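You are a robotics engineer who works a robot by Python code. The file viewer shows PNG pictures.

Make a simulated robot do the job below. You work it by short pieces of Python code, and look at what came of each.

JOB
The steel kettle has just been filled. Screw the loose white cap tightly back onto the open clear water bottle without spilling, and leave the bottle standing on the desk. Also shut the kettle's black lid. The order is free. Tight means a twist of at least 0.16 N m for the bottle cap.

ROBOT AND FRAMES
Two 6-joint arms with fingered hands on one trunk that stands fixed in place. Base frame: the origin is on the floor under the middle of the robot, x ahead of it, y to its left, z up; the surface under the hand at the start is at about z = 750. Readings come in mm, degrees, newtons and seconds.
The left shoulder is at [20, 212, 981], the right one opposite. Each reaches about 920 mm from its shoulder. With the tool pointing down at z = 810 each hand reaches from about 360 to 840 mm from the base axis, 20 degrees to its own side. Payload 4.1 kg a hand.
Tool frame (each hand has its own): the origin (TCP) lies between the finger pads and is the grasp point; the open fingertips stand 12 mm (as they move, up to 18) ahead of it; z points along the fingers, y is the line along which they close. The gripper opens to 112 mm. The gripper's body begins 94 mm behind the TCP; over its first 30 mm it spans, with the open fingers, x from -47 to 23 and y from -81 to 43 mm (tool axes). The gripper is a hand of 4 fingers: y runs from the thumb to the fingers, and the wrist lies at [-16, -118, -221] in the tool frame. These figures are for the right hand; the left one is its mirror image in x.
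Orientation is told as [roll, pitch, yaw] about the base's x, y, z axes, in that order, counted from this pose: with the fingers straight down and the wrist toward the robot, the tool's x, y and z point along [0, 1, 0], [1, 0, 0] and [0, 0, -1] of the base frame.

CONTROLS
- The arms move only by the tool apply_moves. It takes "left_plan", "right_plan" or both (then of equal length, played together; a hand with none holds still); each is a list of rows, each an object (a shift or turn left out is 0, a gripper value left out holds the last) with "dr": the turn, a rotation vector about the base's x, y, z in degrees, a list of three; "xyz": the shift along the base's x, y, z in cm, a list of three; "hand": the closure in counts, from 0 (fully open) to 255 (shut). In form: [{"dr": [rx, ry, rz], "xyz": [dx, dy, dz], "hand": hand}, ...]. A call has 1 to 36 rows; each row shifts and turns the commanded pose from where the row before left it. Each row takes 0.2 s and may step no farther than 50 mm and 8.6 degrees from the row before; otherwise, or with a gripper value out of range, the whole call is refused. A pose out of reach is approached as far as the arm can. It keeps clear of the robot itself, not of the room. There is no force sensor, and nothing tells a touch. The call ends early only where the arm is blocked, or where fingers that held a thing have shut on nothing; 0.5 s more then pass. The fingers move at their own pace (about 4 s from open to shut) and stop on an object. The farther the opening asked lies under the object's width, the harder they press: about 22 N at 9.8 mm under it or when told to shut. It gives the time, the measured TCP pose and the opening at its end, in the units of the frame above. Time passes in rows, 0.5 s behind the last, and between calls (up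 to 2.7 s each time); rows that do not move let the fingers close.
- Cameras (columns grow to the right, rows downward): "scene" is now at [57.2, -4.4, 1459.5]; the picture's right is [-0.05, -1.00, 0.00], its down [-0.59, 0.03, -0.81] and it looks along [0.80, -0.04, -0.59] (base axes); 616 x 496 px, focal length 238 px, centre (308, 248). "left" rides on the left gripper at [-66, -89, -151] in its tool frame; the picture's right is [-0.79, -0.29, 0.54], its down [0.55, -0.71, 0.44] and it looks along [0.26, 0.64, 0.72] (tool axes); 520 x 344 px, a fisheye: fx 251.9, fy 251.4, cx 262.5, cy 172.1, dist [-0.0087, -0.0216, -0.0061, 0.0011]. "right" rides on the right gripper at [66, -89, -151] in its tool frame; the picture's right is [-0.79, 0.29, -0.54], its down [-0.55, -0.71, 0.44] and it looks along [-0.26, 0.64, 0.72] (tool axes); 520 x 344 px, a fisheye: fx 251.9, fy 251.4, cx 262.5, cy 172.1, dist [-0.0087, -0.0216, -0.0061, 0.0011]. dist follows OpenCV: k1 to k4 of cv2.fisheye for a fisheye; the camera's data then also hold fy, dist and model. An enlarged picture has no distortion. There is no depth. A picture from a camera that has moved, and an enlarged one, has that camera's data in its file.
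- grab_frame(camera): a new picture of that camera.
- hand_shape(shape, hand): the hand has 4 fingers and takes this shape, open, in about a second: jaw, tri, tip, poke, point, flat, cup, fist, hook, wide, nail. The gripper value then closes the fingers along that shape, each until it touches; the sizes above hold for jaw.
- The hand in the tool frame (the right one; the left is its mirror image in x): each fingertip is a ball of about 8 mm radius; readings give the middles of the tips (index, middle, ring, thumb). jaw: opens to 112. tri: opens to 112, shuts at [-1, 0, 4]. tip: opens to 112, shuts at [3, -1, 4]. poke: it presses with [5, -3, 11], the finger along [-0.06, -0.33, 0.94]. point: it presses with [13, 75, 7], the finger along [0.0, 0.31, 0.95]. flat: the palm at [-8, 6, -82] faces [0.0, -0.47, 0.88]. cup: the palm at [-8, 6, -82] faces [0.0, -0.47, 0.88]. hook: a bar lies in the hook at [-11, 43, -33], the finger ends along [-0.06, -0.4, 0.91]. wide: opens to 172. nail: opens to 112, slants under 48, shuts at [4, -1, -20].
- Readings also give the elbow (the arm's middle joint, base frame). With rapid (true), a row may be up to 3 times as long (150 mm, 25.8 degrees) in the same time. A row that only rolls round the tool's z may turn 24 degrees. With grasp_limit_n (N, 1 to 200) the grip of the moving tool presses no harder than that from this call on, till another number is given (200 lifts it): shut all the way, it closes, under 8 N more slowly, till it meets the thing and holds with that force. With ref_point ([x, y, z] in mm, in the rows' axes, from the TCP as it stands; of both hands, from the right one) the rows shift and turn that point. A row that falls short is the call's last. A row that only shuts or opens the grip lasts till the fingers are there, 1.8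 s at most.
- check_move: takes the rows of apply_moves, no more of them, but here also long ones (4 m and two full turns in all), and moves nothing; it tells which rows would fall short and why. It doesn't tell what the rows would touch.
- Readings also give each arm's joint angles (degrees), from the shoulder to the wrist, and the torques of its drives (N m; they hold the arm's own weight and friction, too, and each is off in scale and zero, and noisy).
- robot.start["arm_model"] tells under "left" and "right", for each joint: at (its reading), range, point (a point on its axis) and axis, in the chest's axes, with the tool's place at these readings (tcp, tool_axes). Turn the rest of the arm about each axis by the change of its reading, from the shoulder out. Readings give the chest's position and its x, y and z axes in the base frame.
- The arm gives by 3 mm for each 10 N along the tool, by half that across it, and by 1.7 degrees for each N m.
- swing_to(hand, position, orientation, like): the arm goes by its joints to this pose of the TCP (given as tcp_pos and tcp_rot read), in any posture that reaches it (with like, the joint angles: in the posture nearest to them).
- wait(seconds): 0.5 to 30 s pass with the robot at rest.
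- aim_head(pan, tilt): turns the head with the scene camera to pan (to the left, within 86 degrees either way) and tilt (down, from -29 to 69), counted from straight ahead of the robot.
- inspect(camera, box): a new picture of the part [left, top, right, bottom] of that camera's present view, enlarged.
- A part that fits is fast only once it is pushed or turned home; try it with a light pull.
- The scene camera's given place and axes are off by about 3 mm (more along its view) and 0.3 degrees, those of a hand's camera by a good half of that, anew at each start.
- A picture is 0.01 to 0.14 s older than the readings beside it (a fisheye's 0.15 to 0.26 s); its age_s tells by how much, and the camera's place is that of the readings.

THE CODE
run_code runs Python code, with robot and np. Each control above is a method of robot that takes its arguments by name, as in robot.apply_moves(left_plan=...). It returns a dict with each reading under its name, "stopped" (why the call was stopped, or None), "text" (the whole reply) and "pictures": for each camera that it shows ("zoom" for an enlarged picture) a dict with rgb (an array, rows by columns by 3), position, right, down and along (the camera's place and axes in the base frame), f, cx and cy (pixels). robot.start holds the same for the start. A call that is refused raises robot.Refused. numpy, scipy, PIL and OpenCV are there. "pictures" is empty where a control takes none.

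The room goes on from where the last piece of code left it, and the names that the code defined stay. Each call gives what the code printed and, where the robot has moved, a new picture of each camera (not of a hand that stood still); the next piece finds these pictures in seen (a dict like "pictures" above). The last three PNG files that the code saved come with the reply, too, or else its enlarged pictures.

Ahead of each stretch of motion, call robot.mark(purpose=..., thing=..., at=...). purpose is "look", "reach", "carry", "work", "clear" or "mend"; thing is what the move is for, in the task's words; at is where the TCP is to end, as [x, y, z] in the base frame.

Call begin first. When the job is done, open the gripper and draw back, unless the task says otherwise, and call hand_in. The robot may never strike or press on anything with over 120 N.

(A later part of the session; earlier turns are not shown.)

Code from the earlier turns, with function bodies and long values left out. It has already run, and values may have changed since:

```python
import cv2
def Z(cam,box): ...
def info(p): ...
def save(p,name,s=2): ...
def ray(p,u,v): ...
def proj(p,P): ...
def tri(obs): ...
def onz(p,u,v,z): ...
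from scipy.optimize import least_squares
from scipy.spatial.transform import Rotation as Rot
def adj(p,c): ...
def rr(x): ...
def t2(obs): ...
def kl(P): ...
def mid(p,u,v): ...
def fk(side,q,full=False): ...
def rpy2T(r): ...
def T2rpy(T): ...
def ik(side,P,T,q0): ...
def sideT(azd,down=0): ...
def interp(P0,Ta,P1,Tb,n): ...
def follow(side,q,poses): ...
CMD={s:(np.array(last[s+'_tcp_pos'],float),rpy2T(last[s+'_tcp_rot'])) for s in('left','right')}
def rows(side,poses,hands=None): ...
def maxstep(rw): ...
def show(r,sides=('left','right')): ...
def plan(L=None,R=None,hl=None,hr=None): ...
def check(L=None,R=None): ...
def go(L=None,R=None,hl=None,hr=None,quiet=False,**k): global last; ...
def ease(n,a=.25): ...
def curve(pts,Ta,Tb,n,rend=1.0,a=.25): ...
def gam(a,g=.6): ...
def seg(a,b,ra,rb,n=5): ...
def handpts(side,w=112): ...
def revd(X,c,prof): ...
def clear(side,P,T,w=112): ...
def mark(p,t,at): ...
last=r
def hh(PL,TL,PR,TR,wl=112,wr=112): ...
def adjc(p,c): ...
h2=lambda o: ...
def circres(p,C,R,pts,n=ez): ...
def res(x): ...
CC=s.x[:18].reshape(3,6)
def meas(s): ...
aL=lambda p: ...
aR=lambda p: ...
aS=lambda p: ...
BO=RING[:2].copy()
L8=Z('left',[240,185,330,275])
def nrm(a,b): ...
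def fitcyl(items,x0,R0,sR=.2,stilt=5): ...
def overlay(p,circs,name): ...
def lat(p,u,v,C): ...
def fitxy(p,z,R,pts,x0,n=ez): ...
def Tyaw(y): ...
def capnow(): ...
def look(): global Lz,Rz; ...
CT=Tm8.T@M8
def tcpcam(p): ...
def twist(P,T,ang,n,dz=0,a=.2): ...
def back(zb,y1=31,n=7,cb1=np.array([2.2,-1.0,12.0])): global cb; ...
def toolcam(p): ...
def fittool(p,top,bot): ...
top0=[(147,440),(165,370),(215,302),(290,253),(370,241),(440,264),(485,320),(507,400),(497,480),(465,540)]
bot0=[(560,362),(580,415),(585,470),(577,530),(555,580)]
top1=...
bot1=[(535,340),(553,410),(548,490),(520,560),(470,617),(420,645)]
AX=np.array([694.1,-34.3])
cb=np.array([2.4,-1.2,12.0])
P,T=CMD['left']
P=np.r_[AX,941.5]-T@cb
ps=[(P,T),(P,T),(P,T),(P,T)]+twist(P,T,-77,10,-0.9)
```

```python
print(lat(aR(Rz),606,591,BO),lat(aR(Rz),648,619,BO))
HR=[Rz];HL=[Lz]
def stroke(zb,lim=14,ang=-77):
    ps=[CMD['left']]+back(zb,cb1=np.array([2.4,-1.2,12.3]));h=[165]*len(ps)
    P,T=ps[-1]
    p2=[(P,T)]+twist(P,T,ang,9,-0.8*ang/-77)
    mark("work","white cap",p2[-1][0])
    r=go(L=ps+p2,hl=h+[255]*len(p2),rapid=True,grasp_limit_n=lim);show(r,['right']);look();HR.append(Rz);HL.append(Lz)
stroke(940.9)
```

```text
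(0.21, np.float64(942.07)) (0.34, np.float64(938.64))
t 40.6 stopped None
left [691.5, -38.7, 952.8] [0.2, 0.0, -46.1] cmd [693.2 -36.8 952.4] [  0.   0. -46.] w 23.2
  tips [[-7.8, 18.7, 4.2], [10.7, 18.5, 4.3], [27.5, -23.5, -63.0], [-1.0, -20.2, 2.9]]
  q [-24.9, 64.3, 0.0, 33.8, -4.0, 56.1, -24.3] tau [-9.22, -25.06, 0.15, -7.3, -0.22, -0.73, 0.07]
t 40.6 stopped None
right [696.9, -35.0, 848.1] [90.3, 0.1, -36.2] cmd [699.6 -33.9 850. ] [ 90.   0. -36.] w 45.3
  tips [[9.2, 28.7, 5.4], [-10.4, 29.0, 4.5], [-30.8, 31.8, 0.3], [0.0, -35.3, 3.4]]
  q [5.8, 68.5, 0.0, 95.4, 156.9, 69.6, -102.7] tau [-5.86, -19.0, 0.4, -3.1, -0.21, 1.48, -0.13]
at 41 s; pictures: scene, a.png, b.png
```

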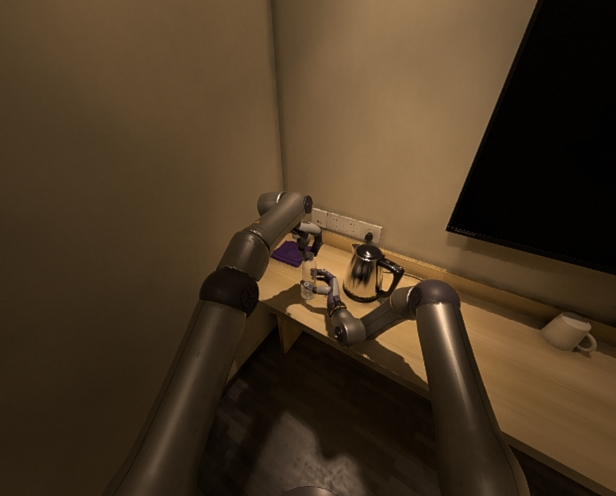

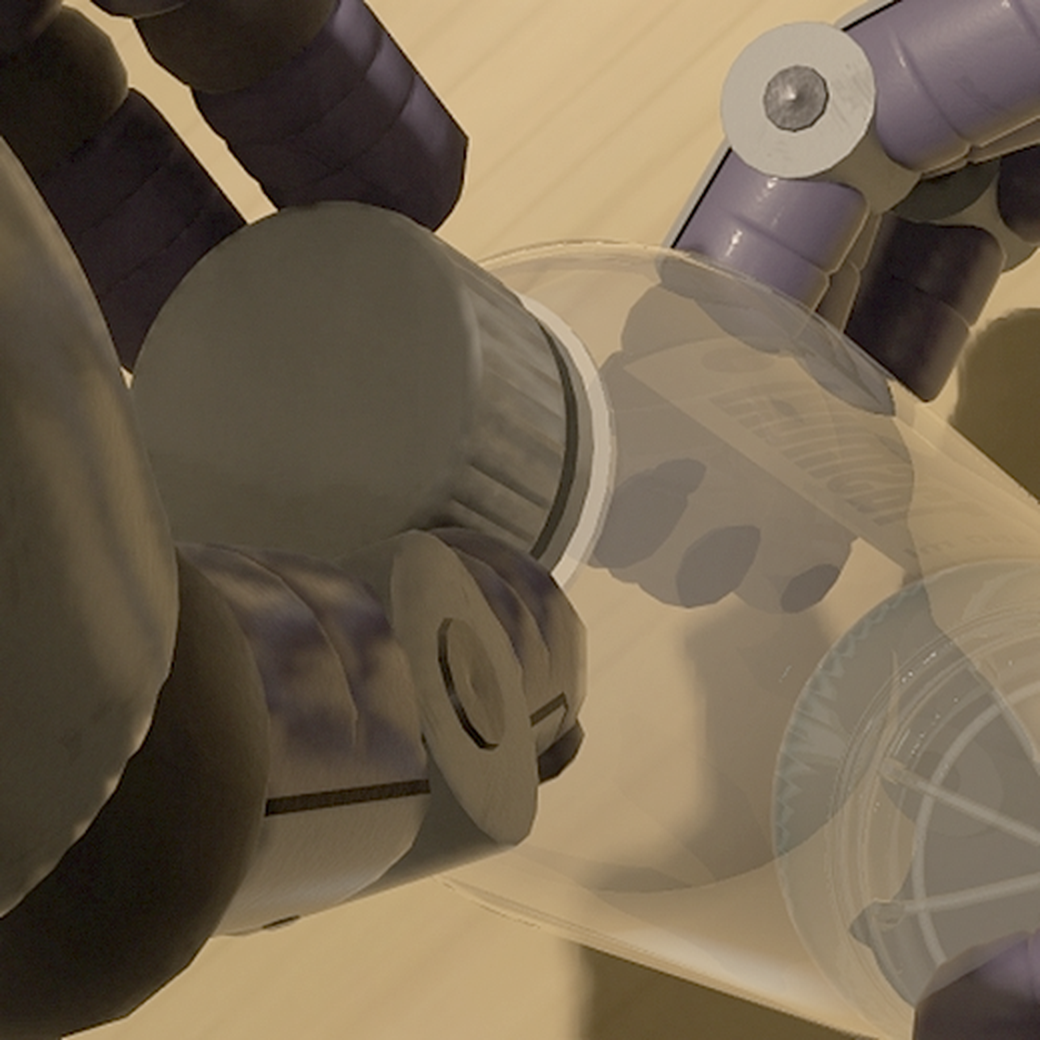

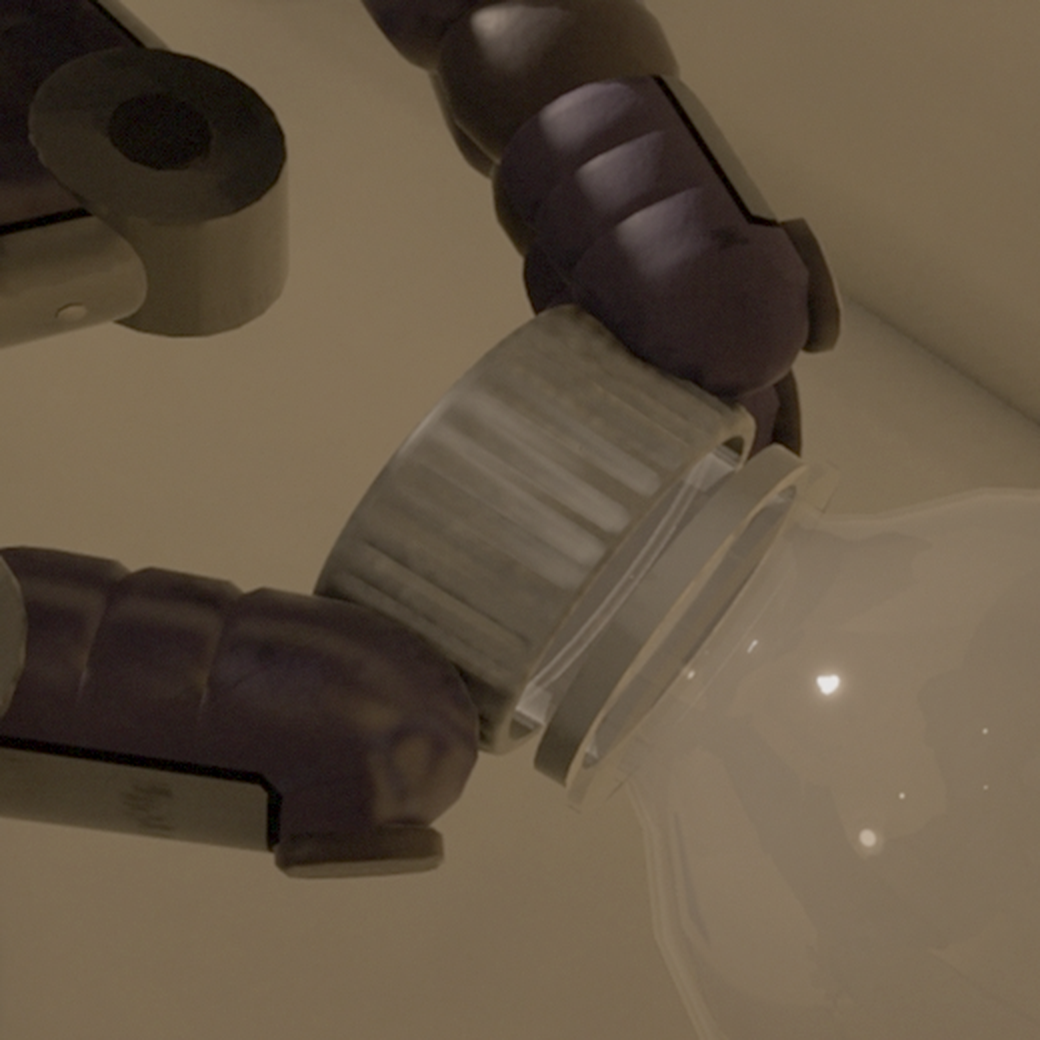

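```python
print(lat(aR(Rz),623,578,BO),lat(aR(Rz),655,606,BO))
stroke(940.4)
```

```text
(-2.76, np.float64(943.01)) (-2.25, np.float64(940.13))
t 46.5 stopped None
left [690.5, -37.3, 951.6] [0.3, -0.1, -46.2] cmd [693.2 -36.8 951.9] [  0.   0. -46.] w 23.6
  tips [[-7.8, 18.7, 4.2], [10.7, 19.2, 4.7], [26.8, -24.4, -62.0], [-1.0, -20.2, 2.9]]
  q [-24.9, 63.7, 0.0, 35.5, -4.0, 54.9, -24.4] tau [-9.78, -25.64, 0.12, -8.79, -0.3, -0.87, 0.1]
t 46.5 stopped None
right [696.8, -34.8, 848.4] [90.3, 0.0, -36.2] cmd [699.6 -33.9 850. ] [ 90.   0. -36.] w 45.1
  tips [[9.2, 28.7, 5.4], [-10.4, 29.0, 4.5], [-30.8, 31.8, 0.3], [0.0, -35.3, 3.4]]
  q [5.8, 68.5, 0.0, 95.4, 156.8, 69.6, -102.7] tau [-5.44, -18.01, 0.44, -2.91, -0.16, 1.21, -0.14]
at 46 s; pictures: scene, a.png, b.png
```

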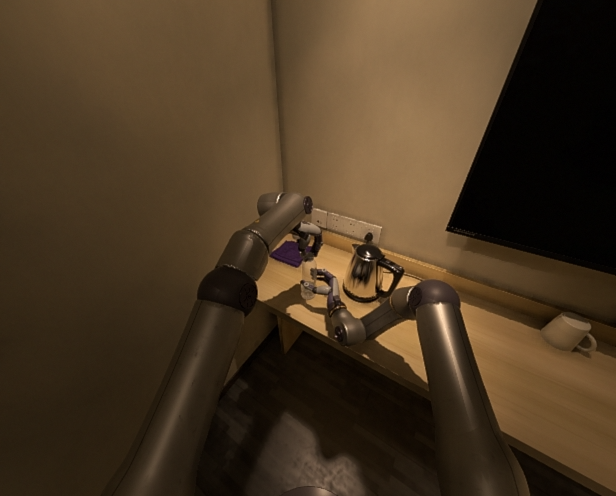

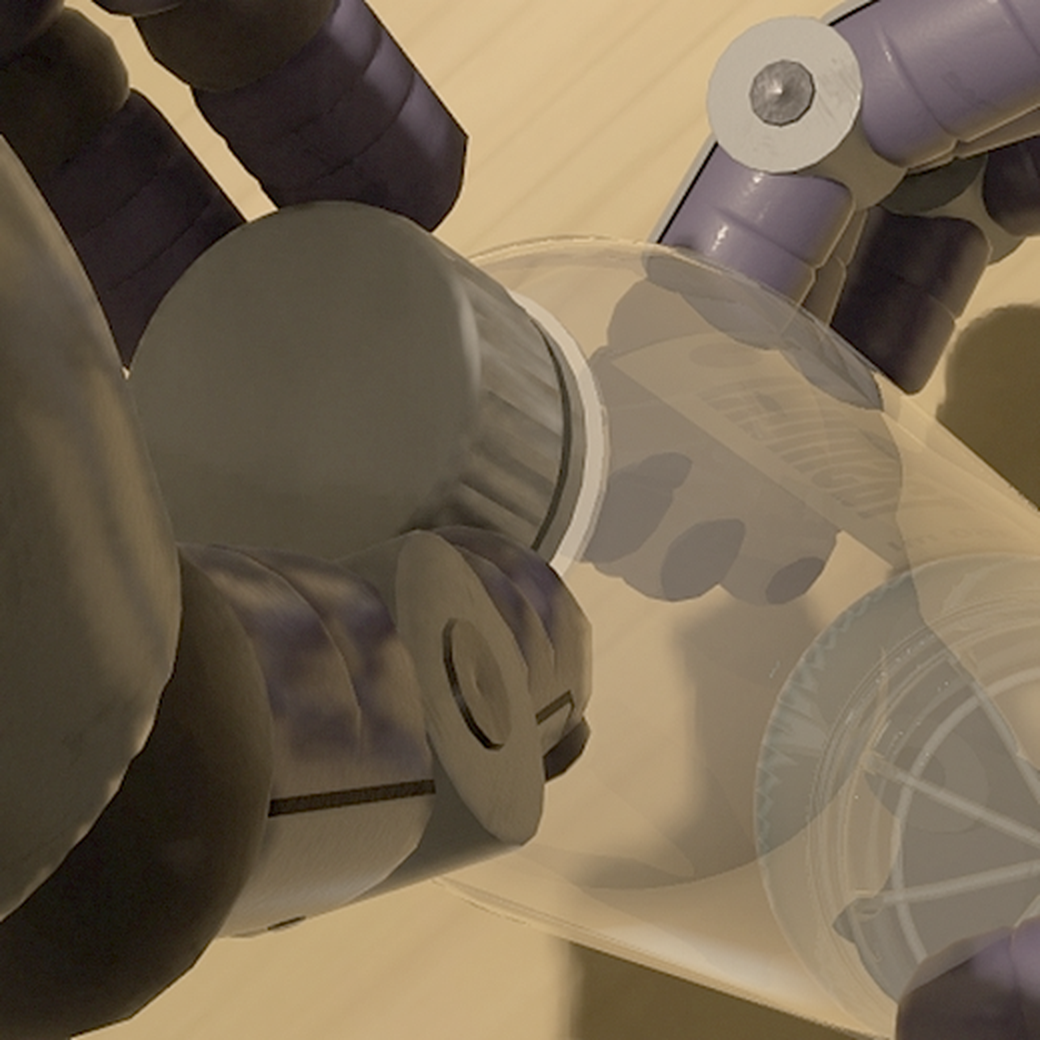

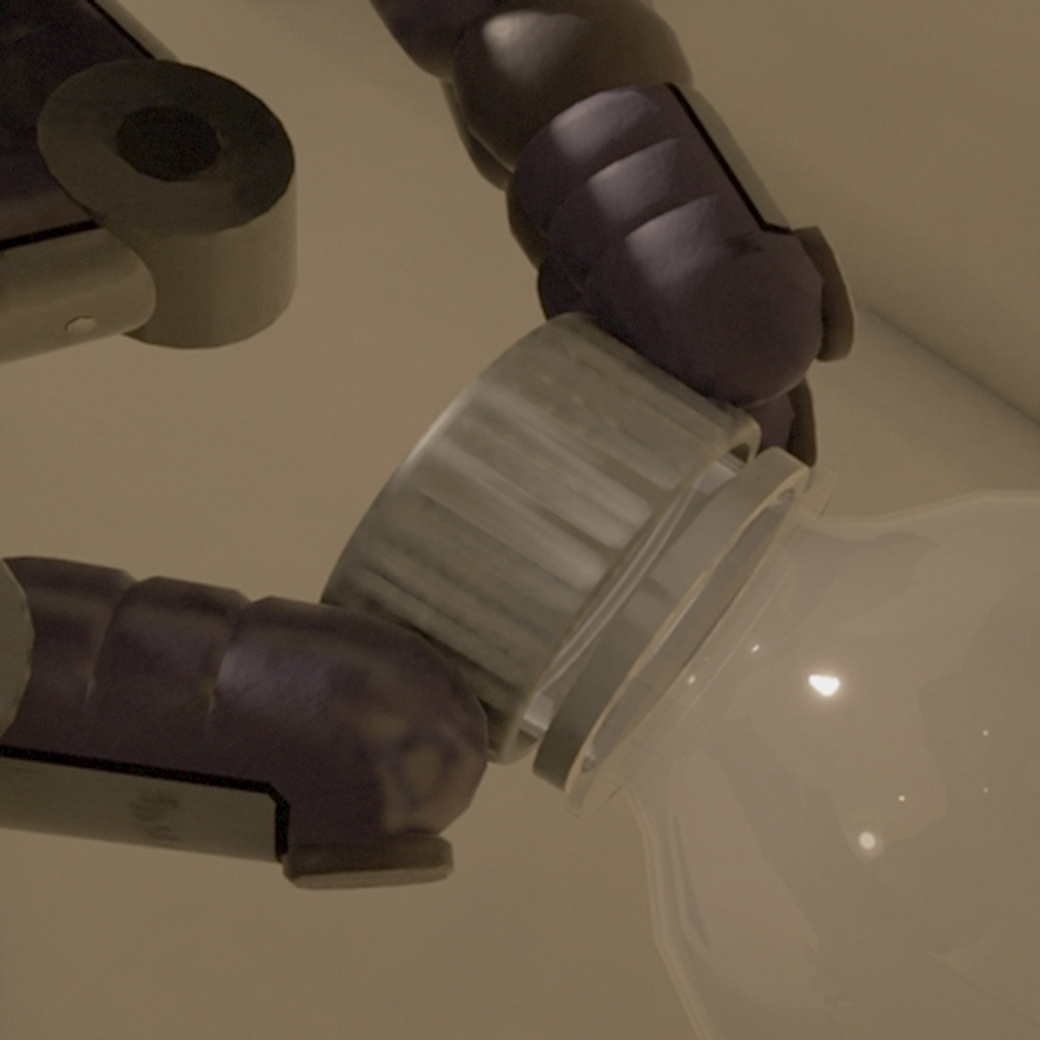

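```python
print(lat(aR(Rz),630,589,BO),lat(aR(Rz),655,609,BO))
def stroke(zb,lim=14,ang=-77,dz=-1.4):
    ps=[CMD['left']]+back(zb,cb1=np.array([2.4,-1.2,12.3]));h=[165]*len(ps)
    P,T=ps[-1]
    p2=[(P,T)]+twist(P,T,ang,9,dz)
    mark("work","white cap",p2[-1][0])
    r=go(L=ps+p2,hl=h+[255]*len(p2),rapid=True,grasp_limit_n=lim);show(r,['right']);look();HR.append(Rz);HL.append(Lz)
stroke(939.9)
```

```text
(-2.09, np.float64(942.46)) (-1.81, np.float64(940.28))
t 52.6 stopped None
left [690.9, -37.6, 951.7] [0.1, 0.1, -45.9] cmd [693.2 -36.8 950.8] [  0.   0. -46.] w 20.4
  tips [[-7.5, 17.6, 4.9], [11.6, 17.4, 4.1], [27.5, -23.9, -63.4], [0.2, -20.8, 2.5]]
  q [-25.0, 64.2, 0.0, 34.5, -4.3, 55.6, -23.9] tau [-8.55, -22.24, 0.11, -6.74, -0.32, -0.23, 0.05]
t 52.6 stopped None
right [696.4, -34.8, 848.3] [90.3, 0.0, -36.2] cmd [699.6 -33.9 850. ] [ 90.   0. -36.] w 45.8
  tips [[8.6, 28.5, 4.1], [-10.4, 29.0, 4.5], [-30.8, 31.8, 0.3], [0.0, -35.3, 3.4]]
  q [5.8, 68.5, 0.0, 95.5, 156.9, 69.6, -102.8] tau [-5.47, -19.22, 0.24, -3.43, 0.12, 1.42, -0.06]
at 53 s; pictures: scene, left, a.png, b.png
```

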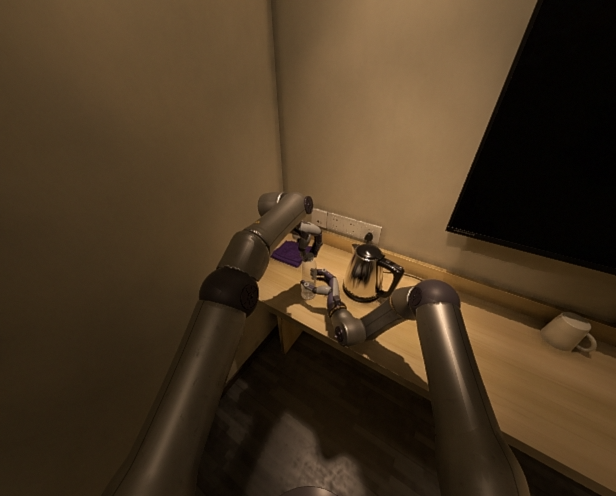

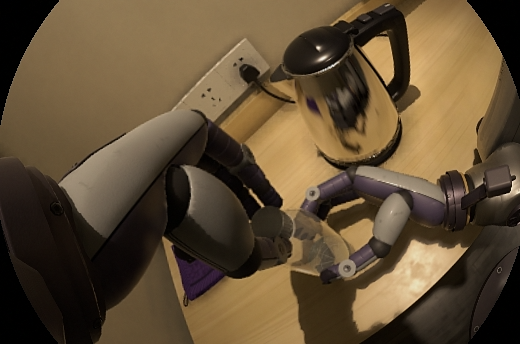

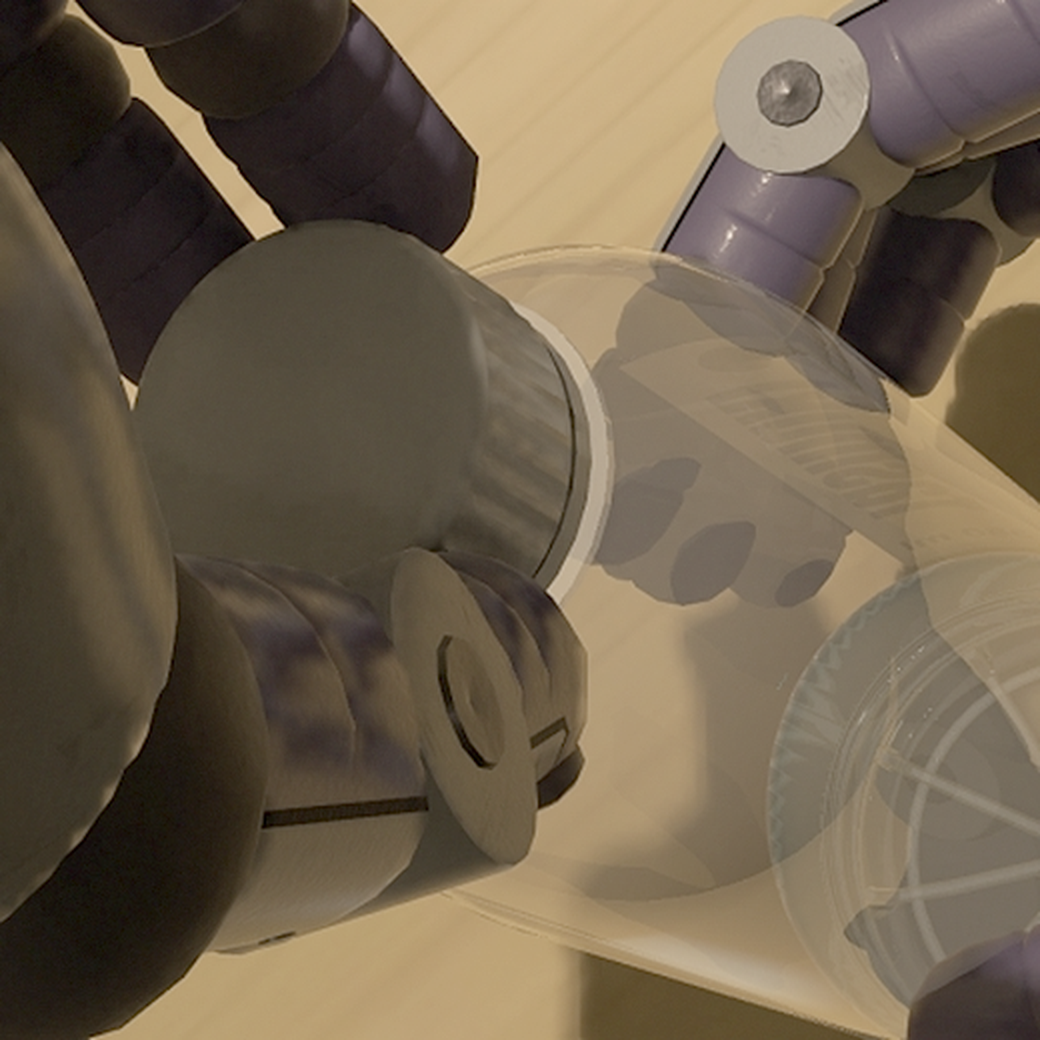

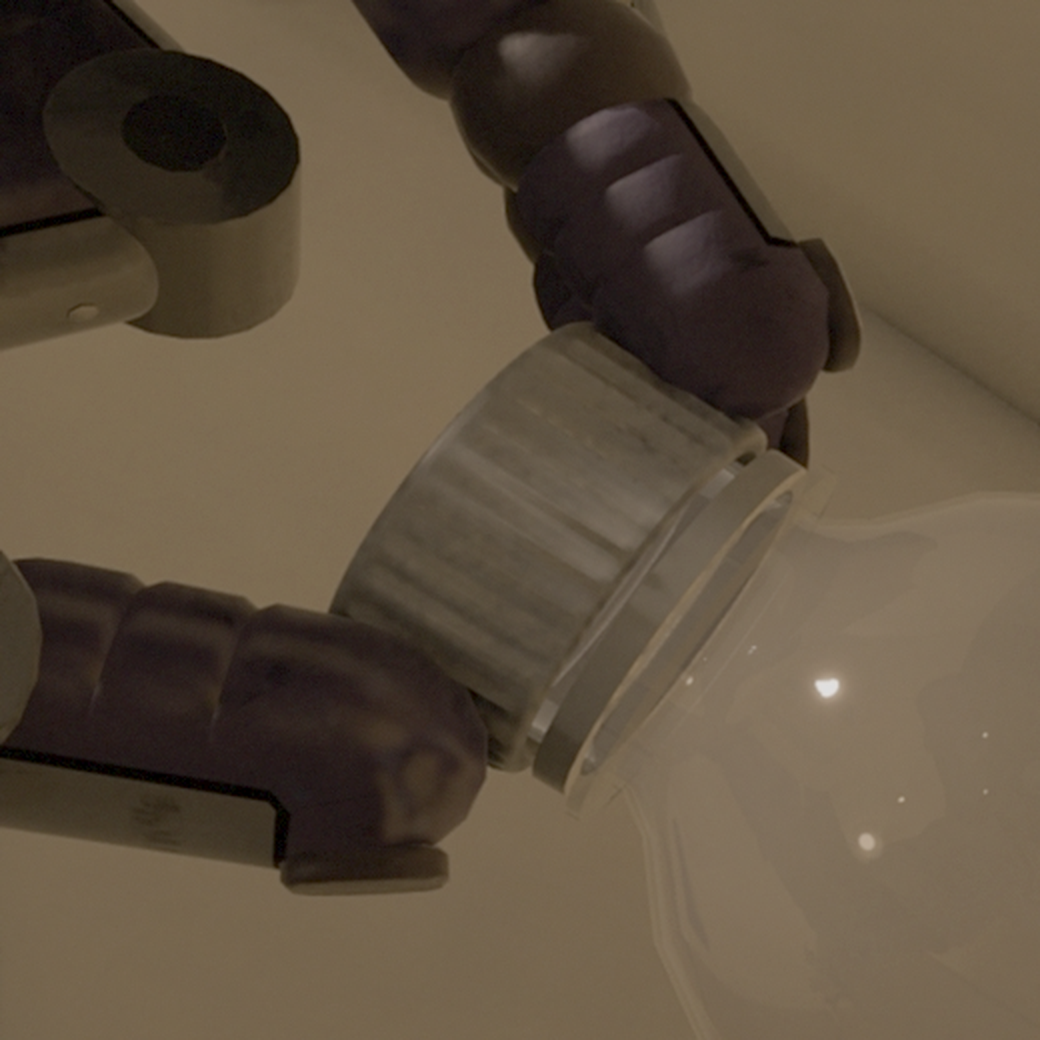

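```python
print(lat(aR(Rz),637,599,BO),lat(aR(Rz),653,611,BO))
stroke(939.6,lim=17,dz=-1.1)
```

```text
(-0.65, np.float64(940.39)) (-0.52, np.float64(939.03))
t 58.5 stopped None
left [693.0, -38.0, 950.8] [0.0, 0.3, -45.7] cmd [693.2 -36.8 950.8] [  0.   0. -46.] w 20.4
  tips [[-7.5, 17.6, 4.9], [11.3, 16.3, 5.0], [27.0, -24.6, -62.7], [-3.8, -21.0, 3.1]]
  q [-25.0, 64.8, 0.0, 33.0, -4.3, 56.6, -23.7] tau [-9.01, -22.07, 0.14, -6.52, -0.29, -0.11, -0.05]
t 58.5 stopped None
right [696.7, -35.2, 848.3] [90.3, -0.1, -36.4] cmd [699.6 -33.9 850. ] [ 90.   0. -36.] w 45.7
  tips [[9.2, 27.4, 4.2], [-10.4, 29.0, 4.5], [-30.8, 31.8, 0.3], [0.4, -35.7, 3.0]]
  q [5.7, 68.5, 0.0, 95.5, 157.2, 69.8, -103.0] tau [-5.68, -18.44, 0.24, -3.09, -0.08, 1.29, -0.06]
at 58 s; pictures: scene, a.png, b.png
```

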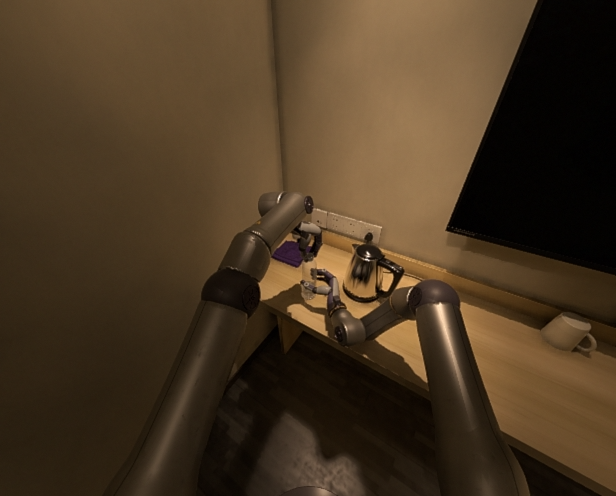

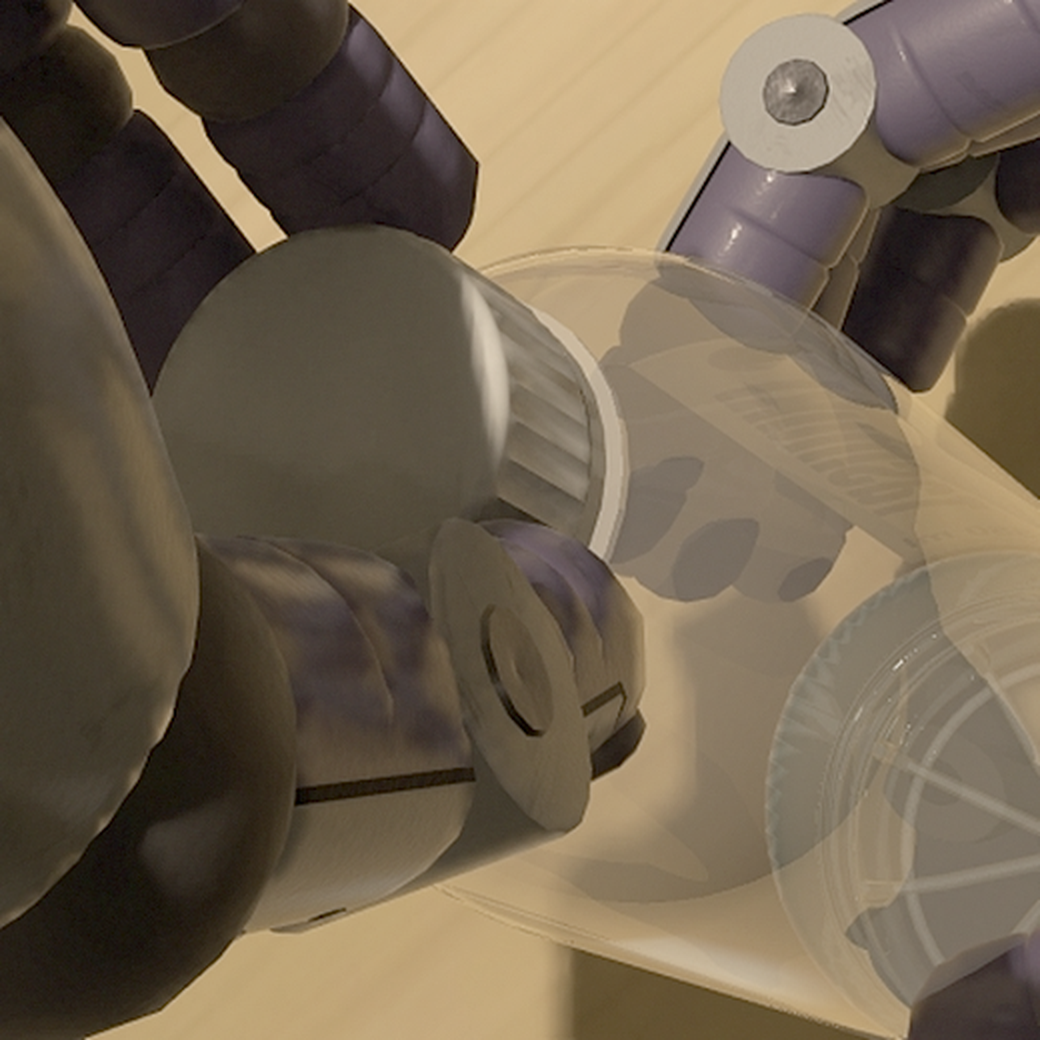

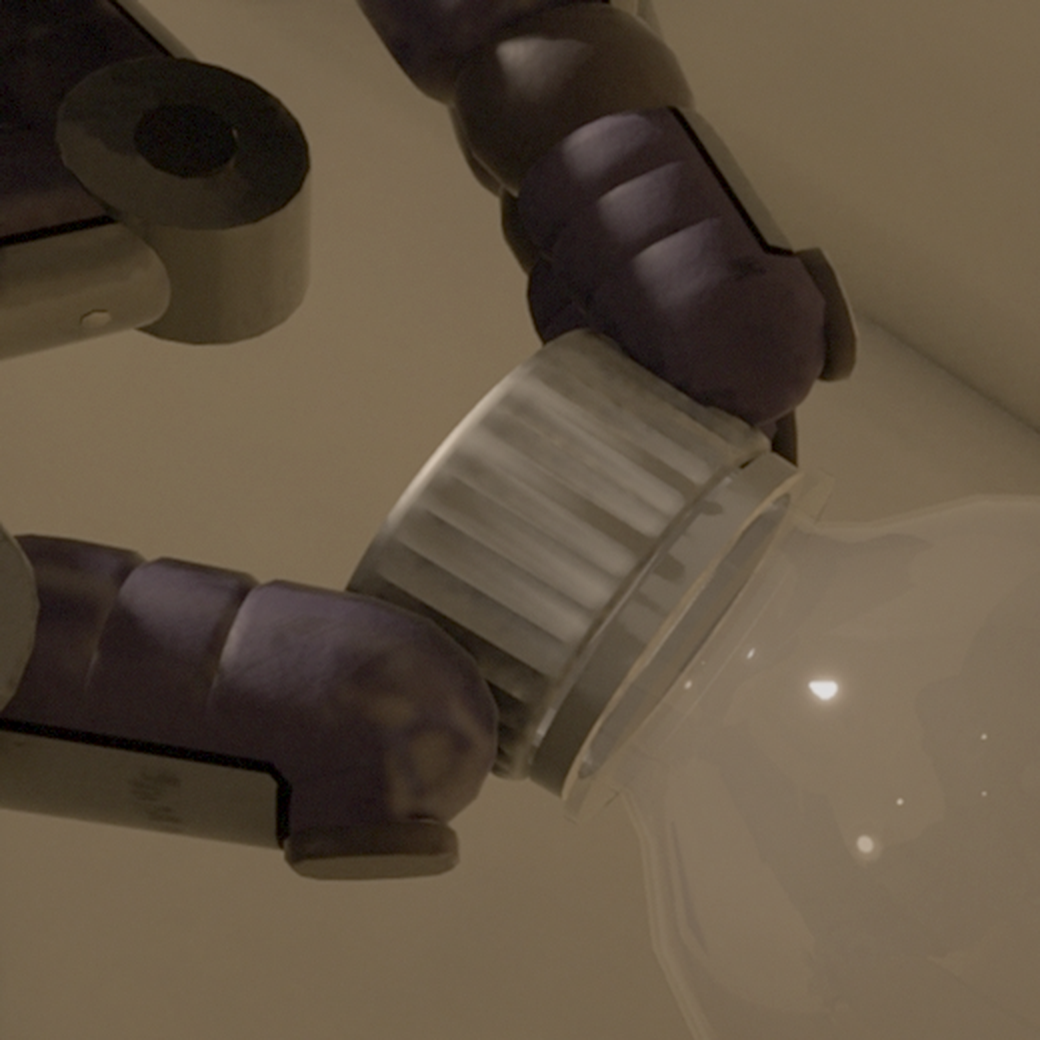

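```python
def snap(): return dict(r=last,R=Z('right',[230,10,340,120]),L=Z('left',[240,185,330,275]))
sn6=snap()
ps=[CMD['left']]+back(939.1,y1=5,n=5,cb1=np.array([2.4,-1.2,12.3]))
mark("work","white cap",ps[-1][0])
r=go(L=ps,hl=165,rapid=True);show(r,['right']);sn0=snap();look();Ropen=Rz;Lopen=Lz
r=go(L=[CMD['left']],hl=255,grasp_limit_n=24);show(r,['right']);sn1=snap()
P,T=CMD['left']
r=go(L=twist(P,T,-28,5,-0.4,a=.3));show(r,['right']);sn2=snap();look()
save(gam(np.hstack([sn1['L']['rgb'],sn2['L']['rgb']])),'a.png',1);save(gam(Ropen['rgb']),'c.png')
```

```text
t 61.2 stopped None
left [695.1, -39.4, 952.6] [-0.1, 0.2, 5.1] cmd [695.5 -36.6 951.4] [0. 0. 5.] w 38.8
  tips [[-7.8, 26.9, 5.6], [11.3, 26.7, 3.5], [27.0, -21.5, -46.1], [0.0, -28.7, 3.8]]
  q [-31.6, 60.1, 0.0, 57.5, -50.2, 50.1, 59.4] tau [-7.9, -23.49, 0.14, -7.99, -1.1, -0.43, -0.01]
t 61.2 stopped None
right [696.9, -34.5, 848.0] [90.3, 0.0, -36.2] cmd [699.6 -33.9 850. ] [ 90.   0. -36.] w 45.6
  tips [[8.7, 28.7, 4.6], [-10.4, 29.0, 4.5], [-30.8, 31.8, 0.3], [0.4, -35.7, 3.0]]
  q [5.8, 68.5, 0.0, 95.3, 156.8, 69.5, -102.7] tau [-5.26, -20.02, 0.47, -2.93, 0.01, 1.75, -0.01]
t 62.7 stopped None
left [695.2, -39.4, 952.2] [-0.1, 0.2, 5.1] cmd [695.5 -36.6 951.4] [0. 0. 5.] w 19.3
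  tips [[-6.5, 16.1, 5.1], [10.6, 17.5, 3.7], [27.0, -22.8, -55.1], [-1.0, -19.8, 3.0]]
  q [-31.6, 60.2, 0.0, 57.6, -50.2, 50.0, 59.4] tau [-7.99, -24.14, 0.12, -8.14, -1.14, -0.26, -0.06]
t 62.7 stopped None
right [696.8, -34.5, 848.0] [90.2, 0.0, -36.1] cmd [699.6 -33.9 850. ] [ 90.   0. -36.] w 45.2
  tips [[8.9, 29.4, 4.3], [-10.4, 29.0, 4.5], [-30.8, 31.8, 0.3], [0.4, -35.7, 3.0]]
  q [5.7, 68.5, 0.0, 95.4, 156.9, 69.6, -102.8] tau [-4.88, -20.22, 0.14, -2.92, 0.21, 1.7, -0.07]
t 64.2 stopped None
left [694.1, -38.9, 953.3] [0.2, 0.0, -22.8] cmd [694.3 -37.  951. ] [  0.   0. -23.] w 18.3
  tips [[-7.1, 17.0, 4.8], [11.4, 17.0, 4.3], [26.8, -23.6, -63.2], [-4.7, -20.2, 2.5]]
  q [-28.3, 57.8, 0.0, 55.7, -28.6, 41.0, 16.9] tau [-9.03, -22.7, 0.15, -7.89, -0.81, -0.75, -0.1]
t 64.2 stopped None
right [696.9, -35.1, 848.3] [90.3, 0.0, -36.4] cmd [699.6 -33.9 850. ] [ 90.   0. -36.] w 45.2
  tips [[9.8, 28.2, 3.8], [-10.4, 29.0, 4.5], [-30.8, 31.8, 0.3], [0.4, -35.7, 3.0]]
  q [5.7, 68.5, 0.0, 95.6, 157.3, 69.9, -103.0] tau [-5.59, -18.99, 0.23, -2.7, -0.25, 1.37, -0.08]
at 64 s; pictures: scene, left, b.png, a.png, c.png
```

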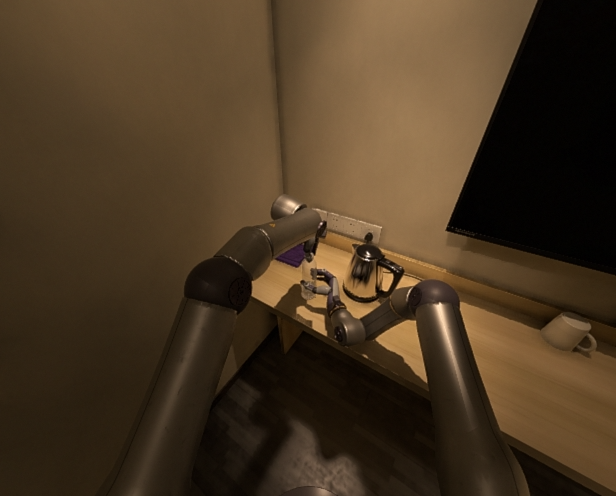

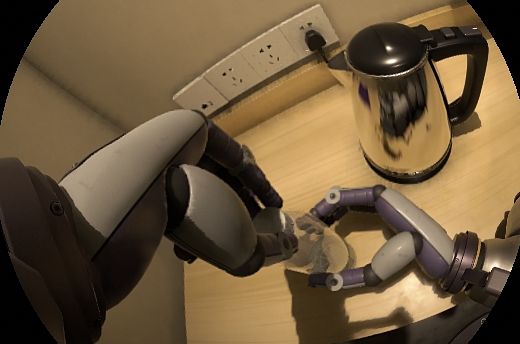

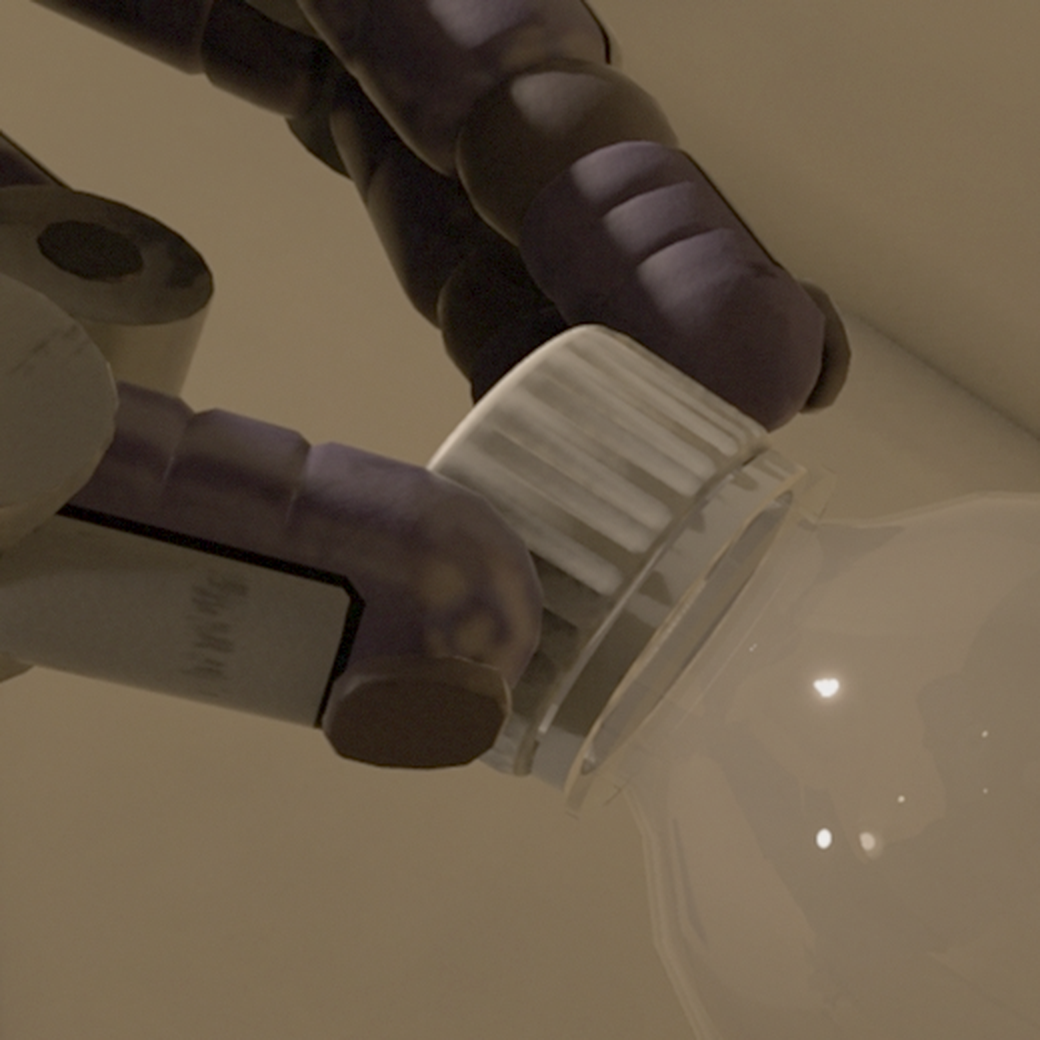

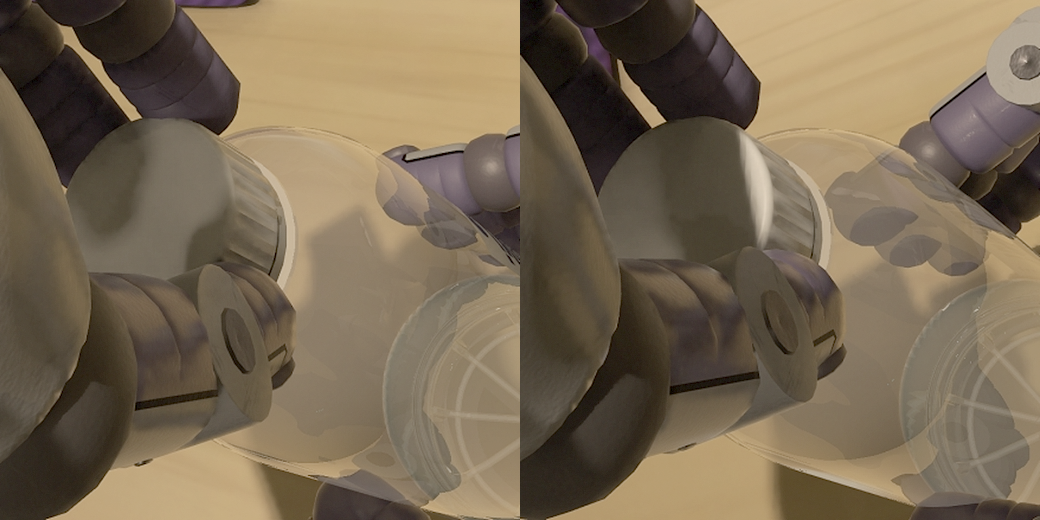

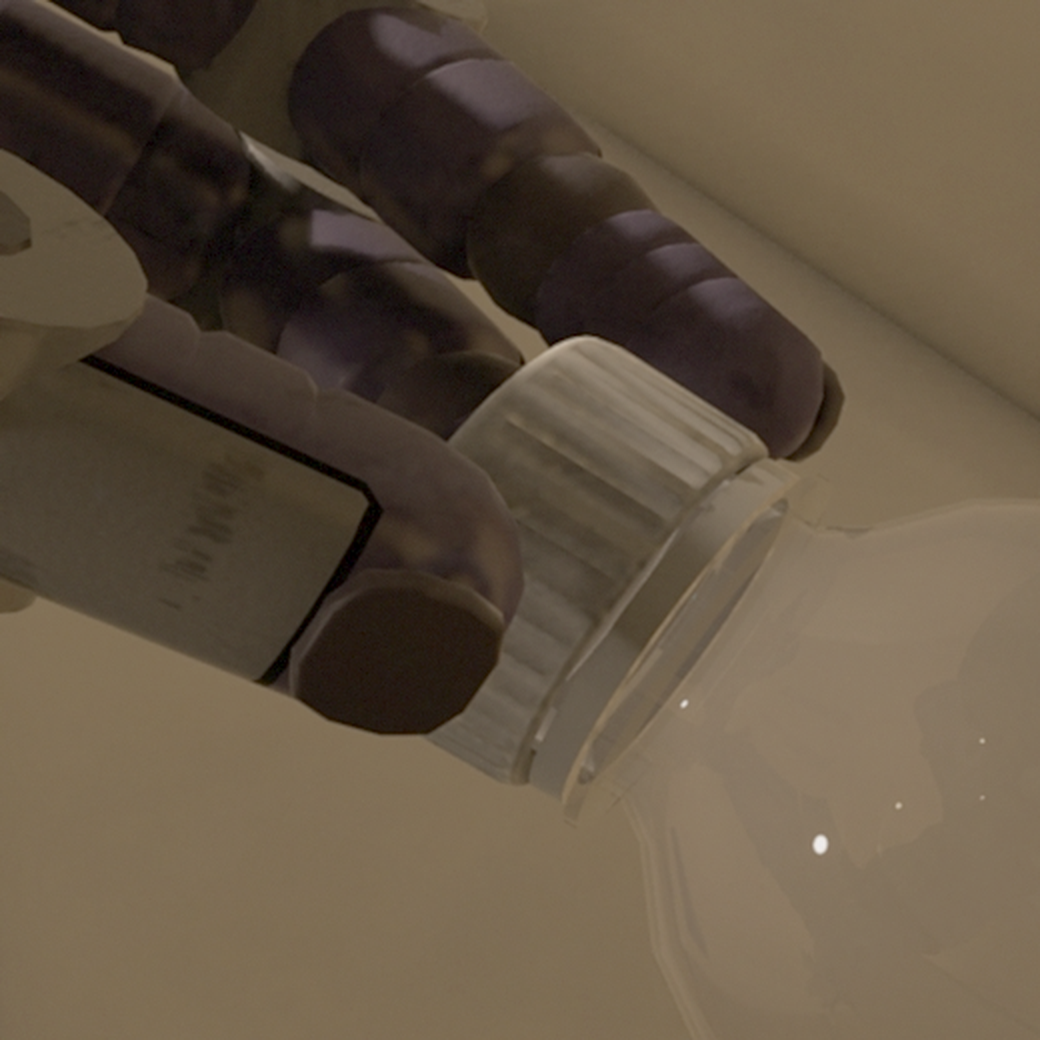

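```python
def Mx(p): return np.stack([p['right'],p['down'],p['along']],1)
def flow(a,b):
    g0=cv2.cvtColor(a['rgb'],cv2.COLOR_RGB2GRAY);g1=cv2.cvtColor(b['rgb'],cv2.COLOR_RGB2GRAY)
    g1=np.clip(g1*(g0.mean()/g1.mean()),0,255).astype(np.uint8)
    m=np.zeros_like(g0);m[20:430,20:430]=255
    p0=cv2.goodFeaturesToTrack(g0,30,.1,10,mask=m);p1,st,_=cv2.calcOpticalFlowPyrLK(g0,g1,p0,None)
    d=[]
    for u,v in zip(p0[:,0],p1[:,0]):
        d0=ray(a,*u)[1];d1=ray(a,*v)[1];d.append([np.degrees(np.arctan2(d1[1],d1[0])-np.arctan2(d0[1],d0[0])),np.degrees(np.arcsin(d1[2])-np.arcsin(d0[2]))])
    return np.median(d,0).round(3)
for n_,s_ in(('stroke6',sn6),('closed',sn1),('twist',sn2)):
    print(n_,'axes',Rot.from_matrix(Mx(s_['R'])@Mx(sn0['R']).T).as_rotvec(degrees=True).round(3),'image az,el',flow(sn0['R'],s_['R']))
o,d=ray(sn0['R'],250,250);print(o,d)
Ra=Z('right',[120,125,165,170]);save(gam(Ra['rgb'],.8),'a.png');save(sn2['R'],'b.png',1)
La=Z('left',[280,200,370,290]);save(gam(La['rgb'],.8),'c.png')
```

```text
stroke6 axes [-0.135 -0.088 -0.315] image az,el [ 0.3   -0.053]
closed axes [-0.045  0.003 -0.045] image az,el [ 0.04  -0.005]
twist axes [-0.093 -0.093 -0.223] image az,el [ 0.41  -0.063]
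[ 537.7 -104.8  913.6] [ 0.97307723 -0.22557538 -0.04729113]
at 64 s; pictures: a.png, b.png, c.png
```

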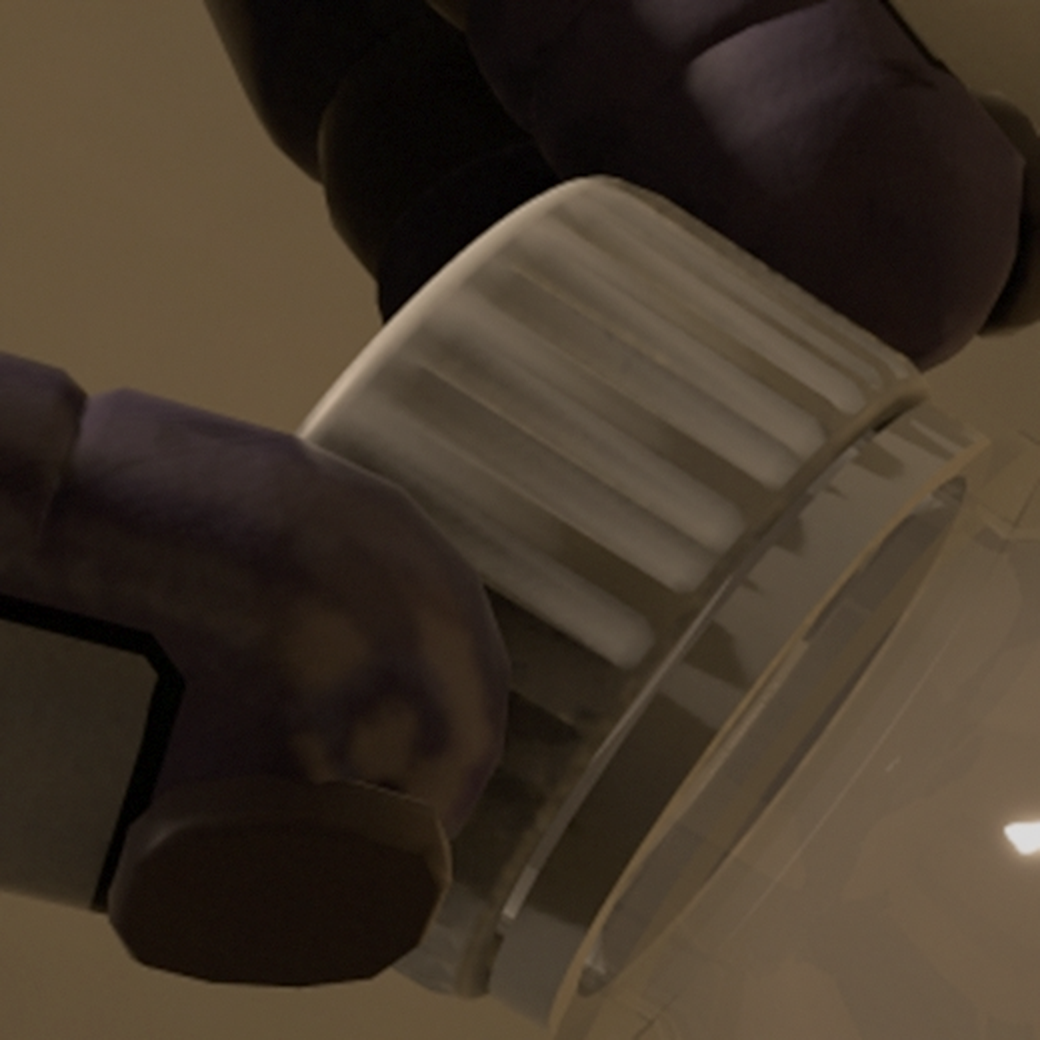

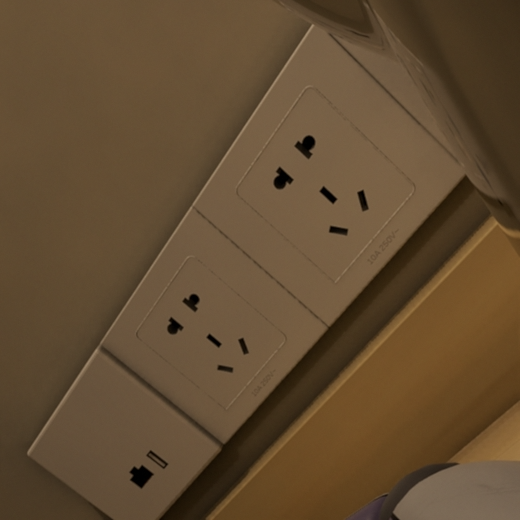

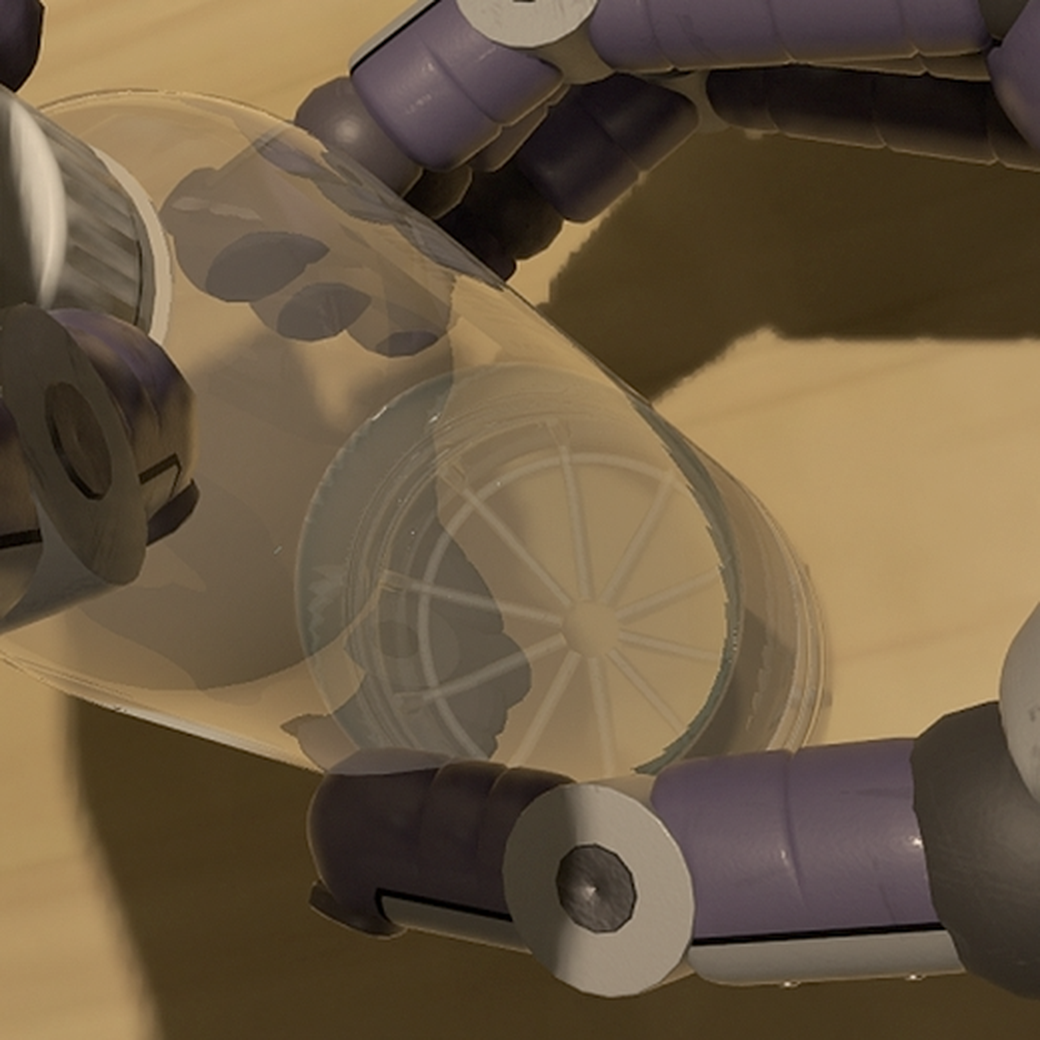

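```python
P,T=CMD['left']
r=go(L=twist(P,T,-20,4,-0.2,a=.3));show(r,['right']);sn3=snap()
def dq(s_):
    p0,t0=fk('right',sn0['r']['right_joint angles']);p1,t1=fk('right',s_['r']['right_joint angles']);return (p1-p0).round(1),Rot.from_matrix(t1@t0.T).as_rotvec(degrees=True).round(2)
for n_,s_ in(('stroke6',sn6),('closed',sn1),('twist',sn2),('twist2',sn3)):
    print(n_,'axes',Rot.from_matrix(Mx(s_['R'])@Mx(sn0['R']).T).as_rotvec(degrees=True).round(3),'image az,el',flow(sn0['R'],s_['R']),dq(s_))
Rb=Z('right',[120,125,165,170]);save(gam(Rb['rgb'],.8),'a.png')
Lb=Z('left',[280,200,370,290]);save(gam(Lb['rgb'],.8),'b.png');save(gam(np.hstack([sn6['L']['rgb'],sn3['L']['rgb']])),'c.png',1)
```

```text
t 66.2 stopped None
left [693.4, -37.0, 951.8] [0.3, 0.1, -42.2] cmd [693.3 -36.9 950.8] [  0.   0. -43.] w 18.3
  tips [[-7.5, 16.2, 5.1], [11.4, 17.0, 4.3], [26.8, -23.6, -63.2], [-5.1, -18.8, 2.8]]
  q [-25.5, 62.2, 0.0, 39.9, -7.4, 51.3, -18.4] tau [-8.06, -22.84, 0.12, -6.46, -0.58, -0.35, -0.33]
t 66.2 stopped None
right [697.2, -34.6, 848.1] [90.3, 0.0, -36.8] cmd [699.6 -33.9 850. ] [ 90.   0. -36.] w 44.7
  tips [[9.8, 28.2, 3.8], [-10.4, 29.0, 4.5], [-30.8, 31.8, 0.3], [0.4, -35.7, 3.0]]
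  q [5.5, 68.6, 0.0, 95.7, 157.9, 70.1, -103.3] tau [-5.32, -19.21, 0.28, -2.88, -0.31, 1.45, 0.0]
stroke6 axes [-0.135 -0.088 -0.315] image az,el [ 0.3   -0.053] (array([-0.1, -0. ,  0.4]), array([-0.07, -0.09, -0.27]))
closed axes [-0.045  0.003 -0.045] image az,el [ 0.04  -0.005] (array([-0.4,  0.9,  0.3]), array([-0.03, -0.03,  0.01]))
twist axes [-0.093 -0.093 -0.223] image az,el [ 0.41  -0.063] (array([-0.3, -0.2,  0.3]), array([-0.01, -0.06, -0.35]))
twist2 axes [-0.167 -0.082 -0.758] image az,el [ 0.526 -0.05 ] (array([ 0.2,  0.4, -0. ]), array([-0.06, -0.03, -0.69]))
at 66 s; pictures: scene, left, a.png, b.png, c.png
```

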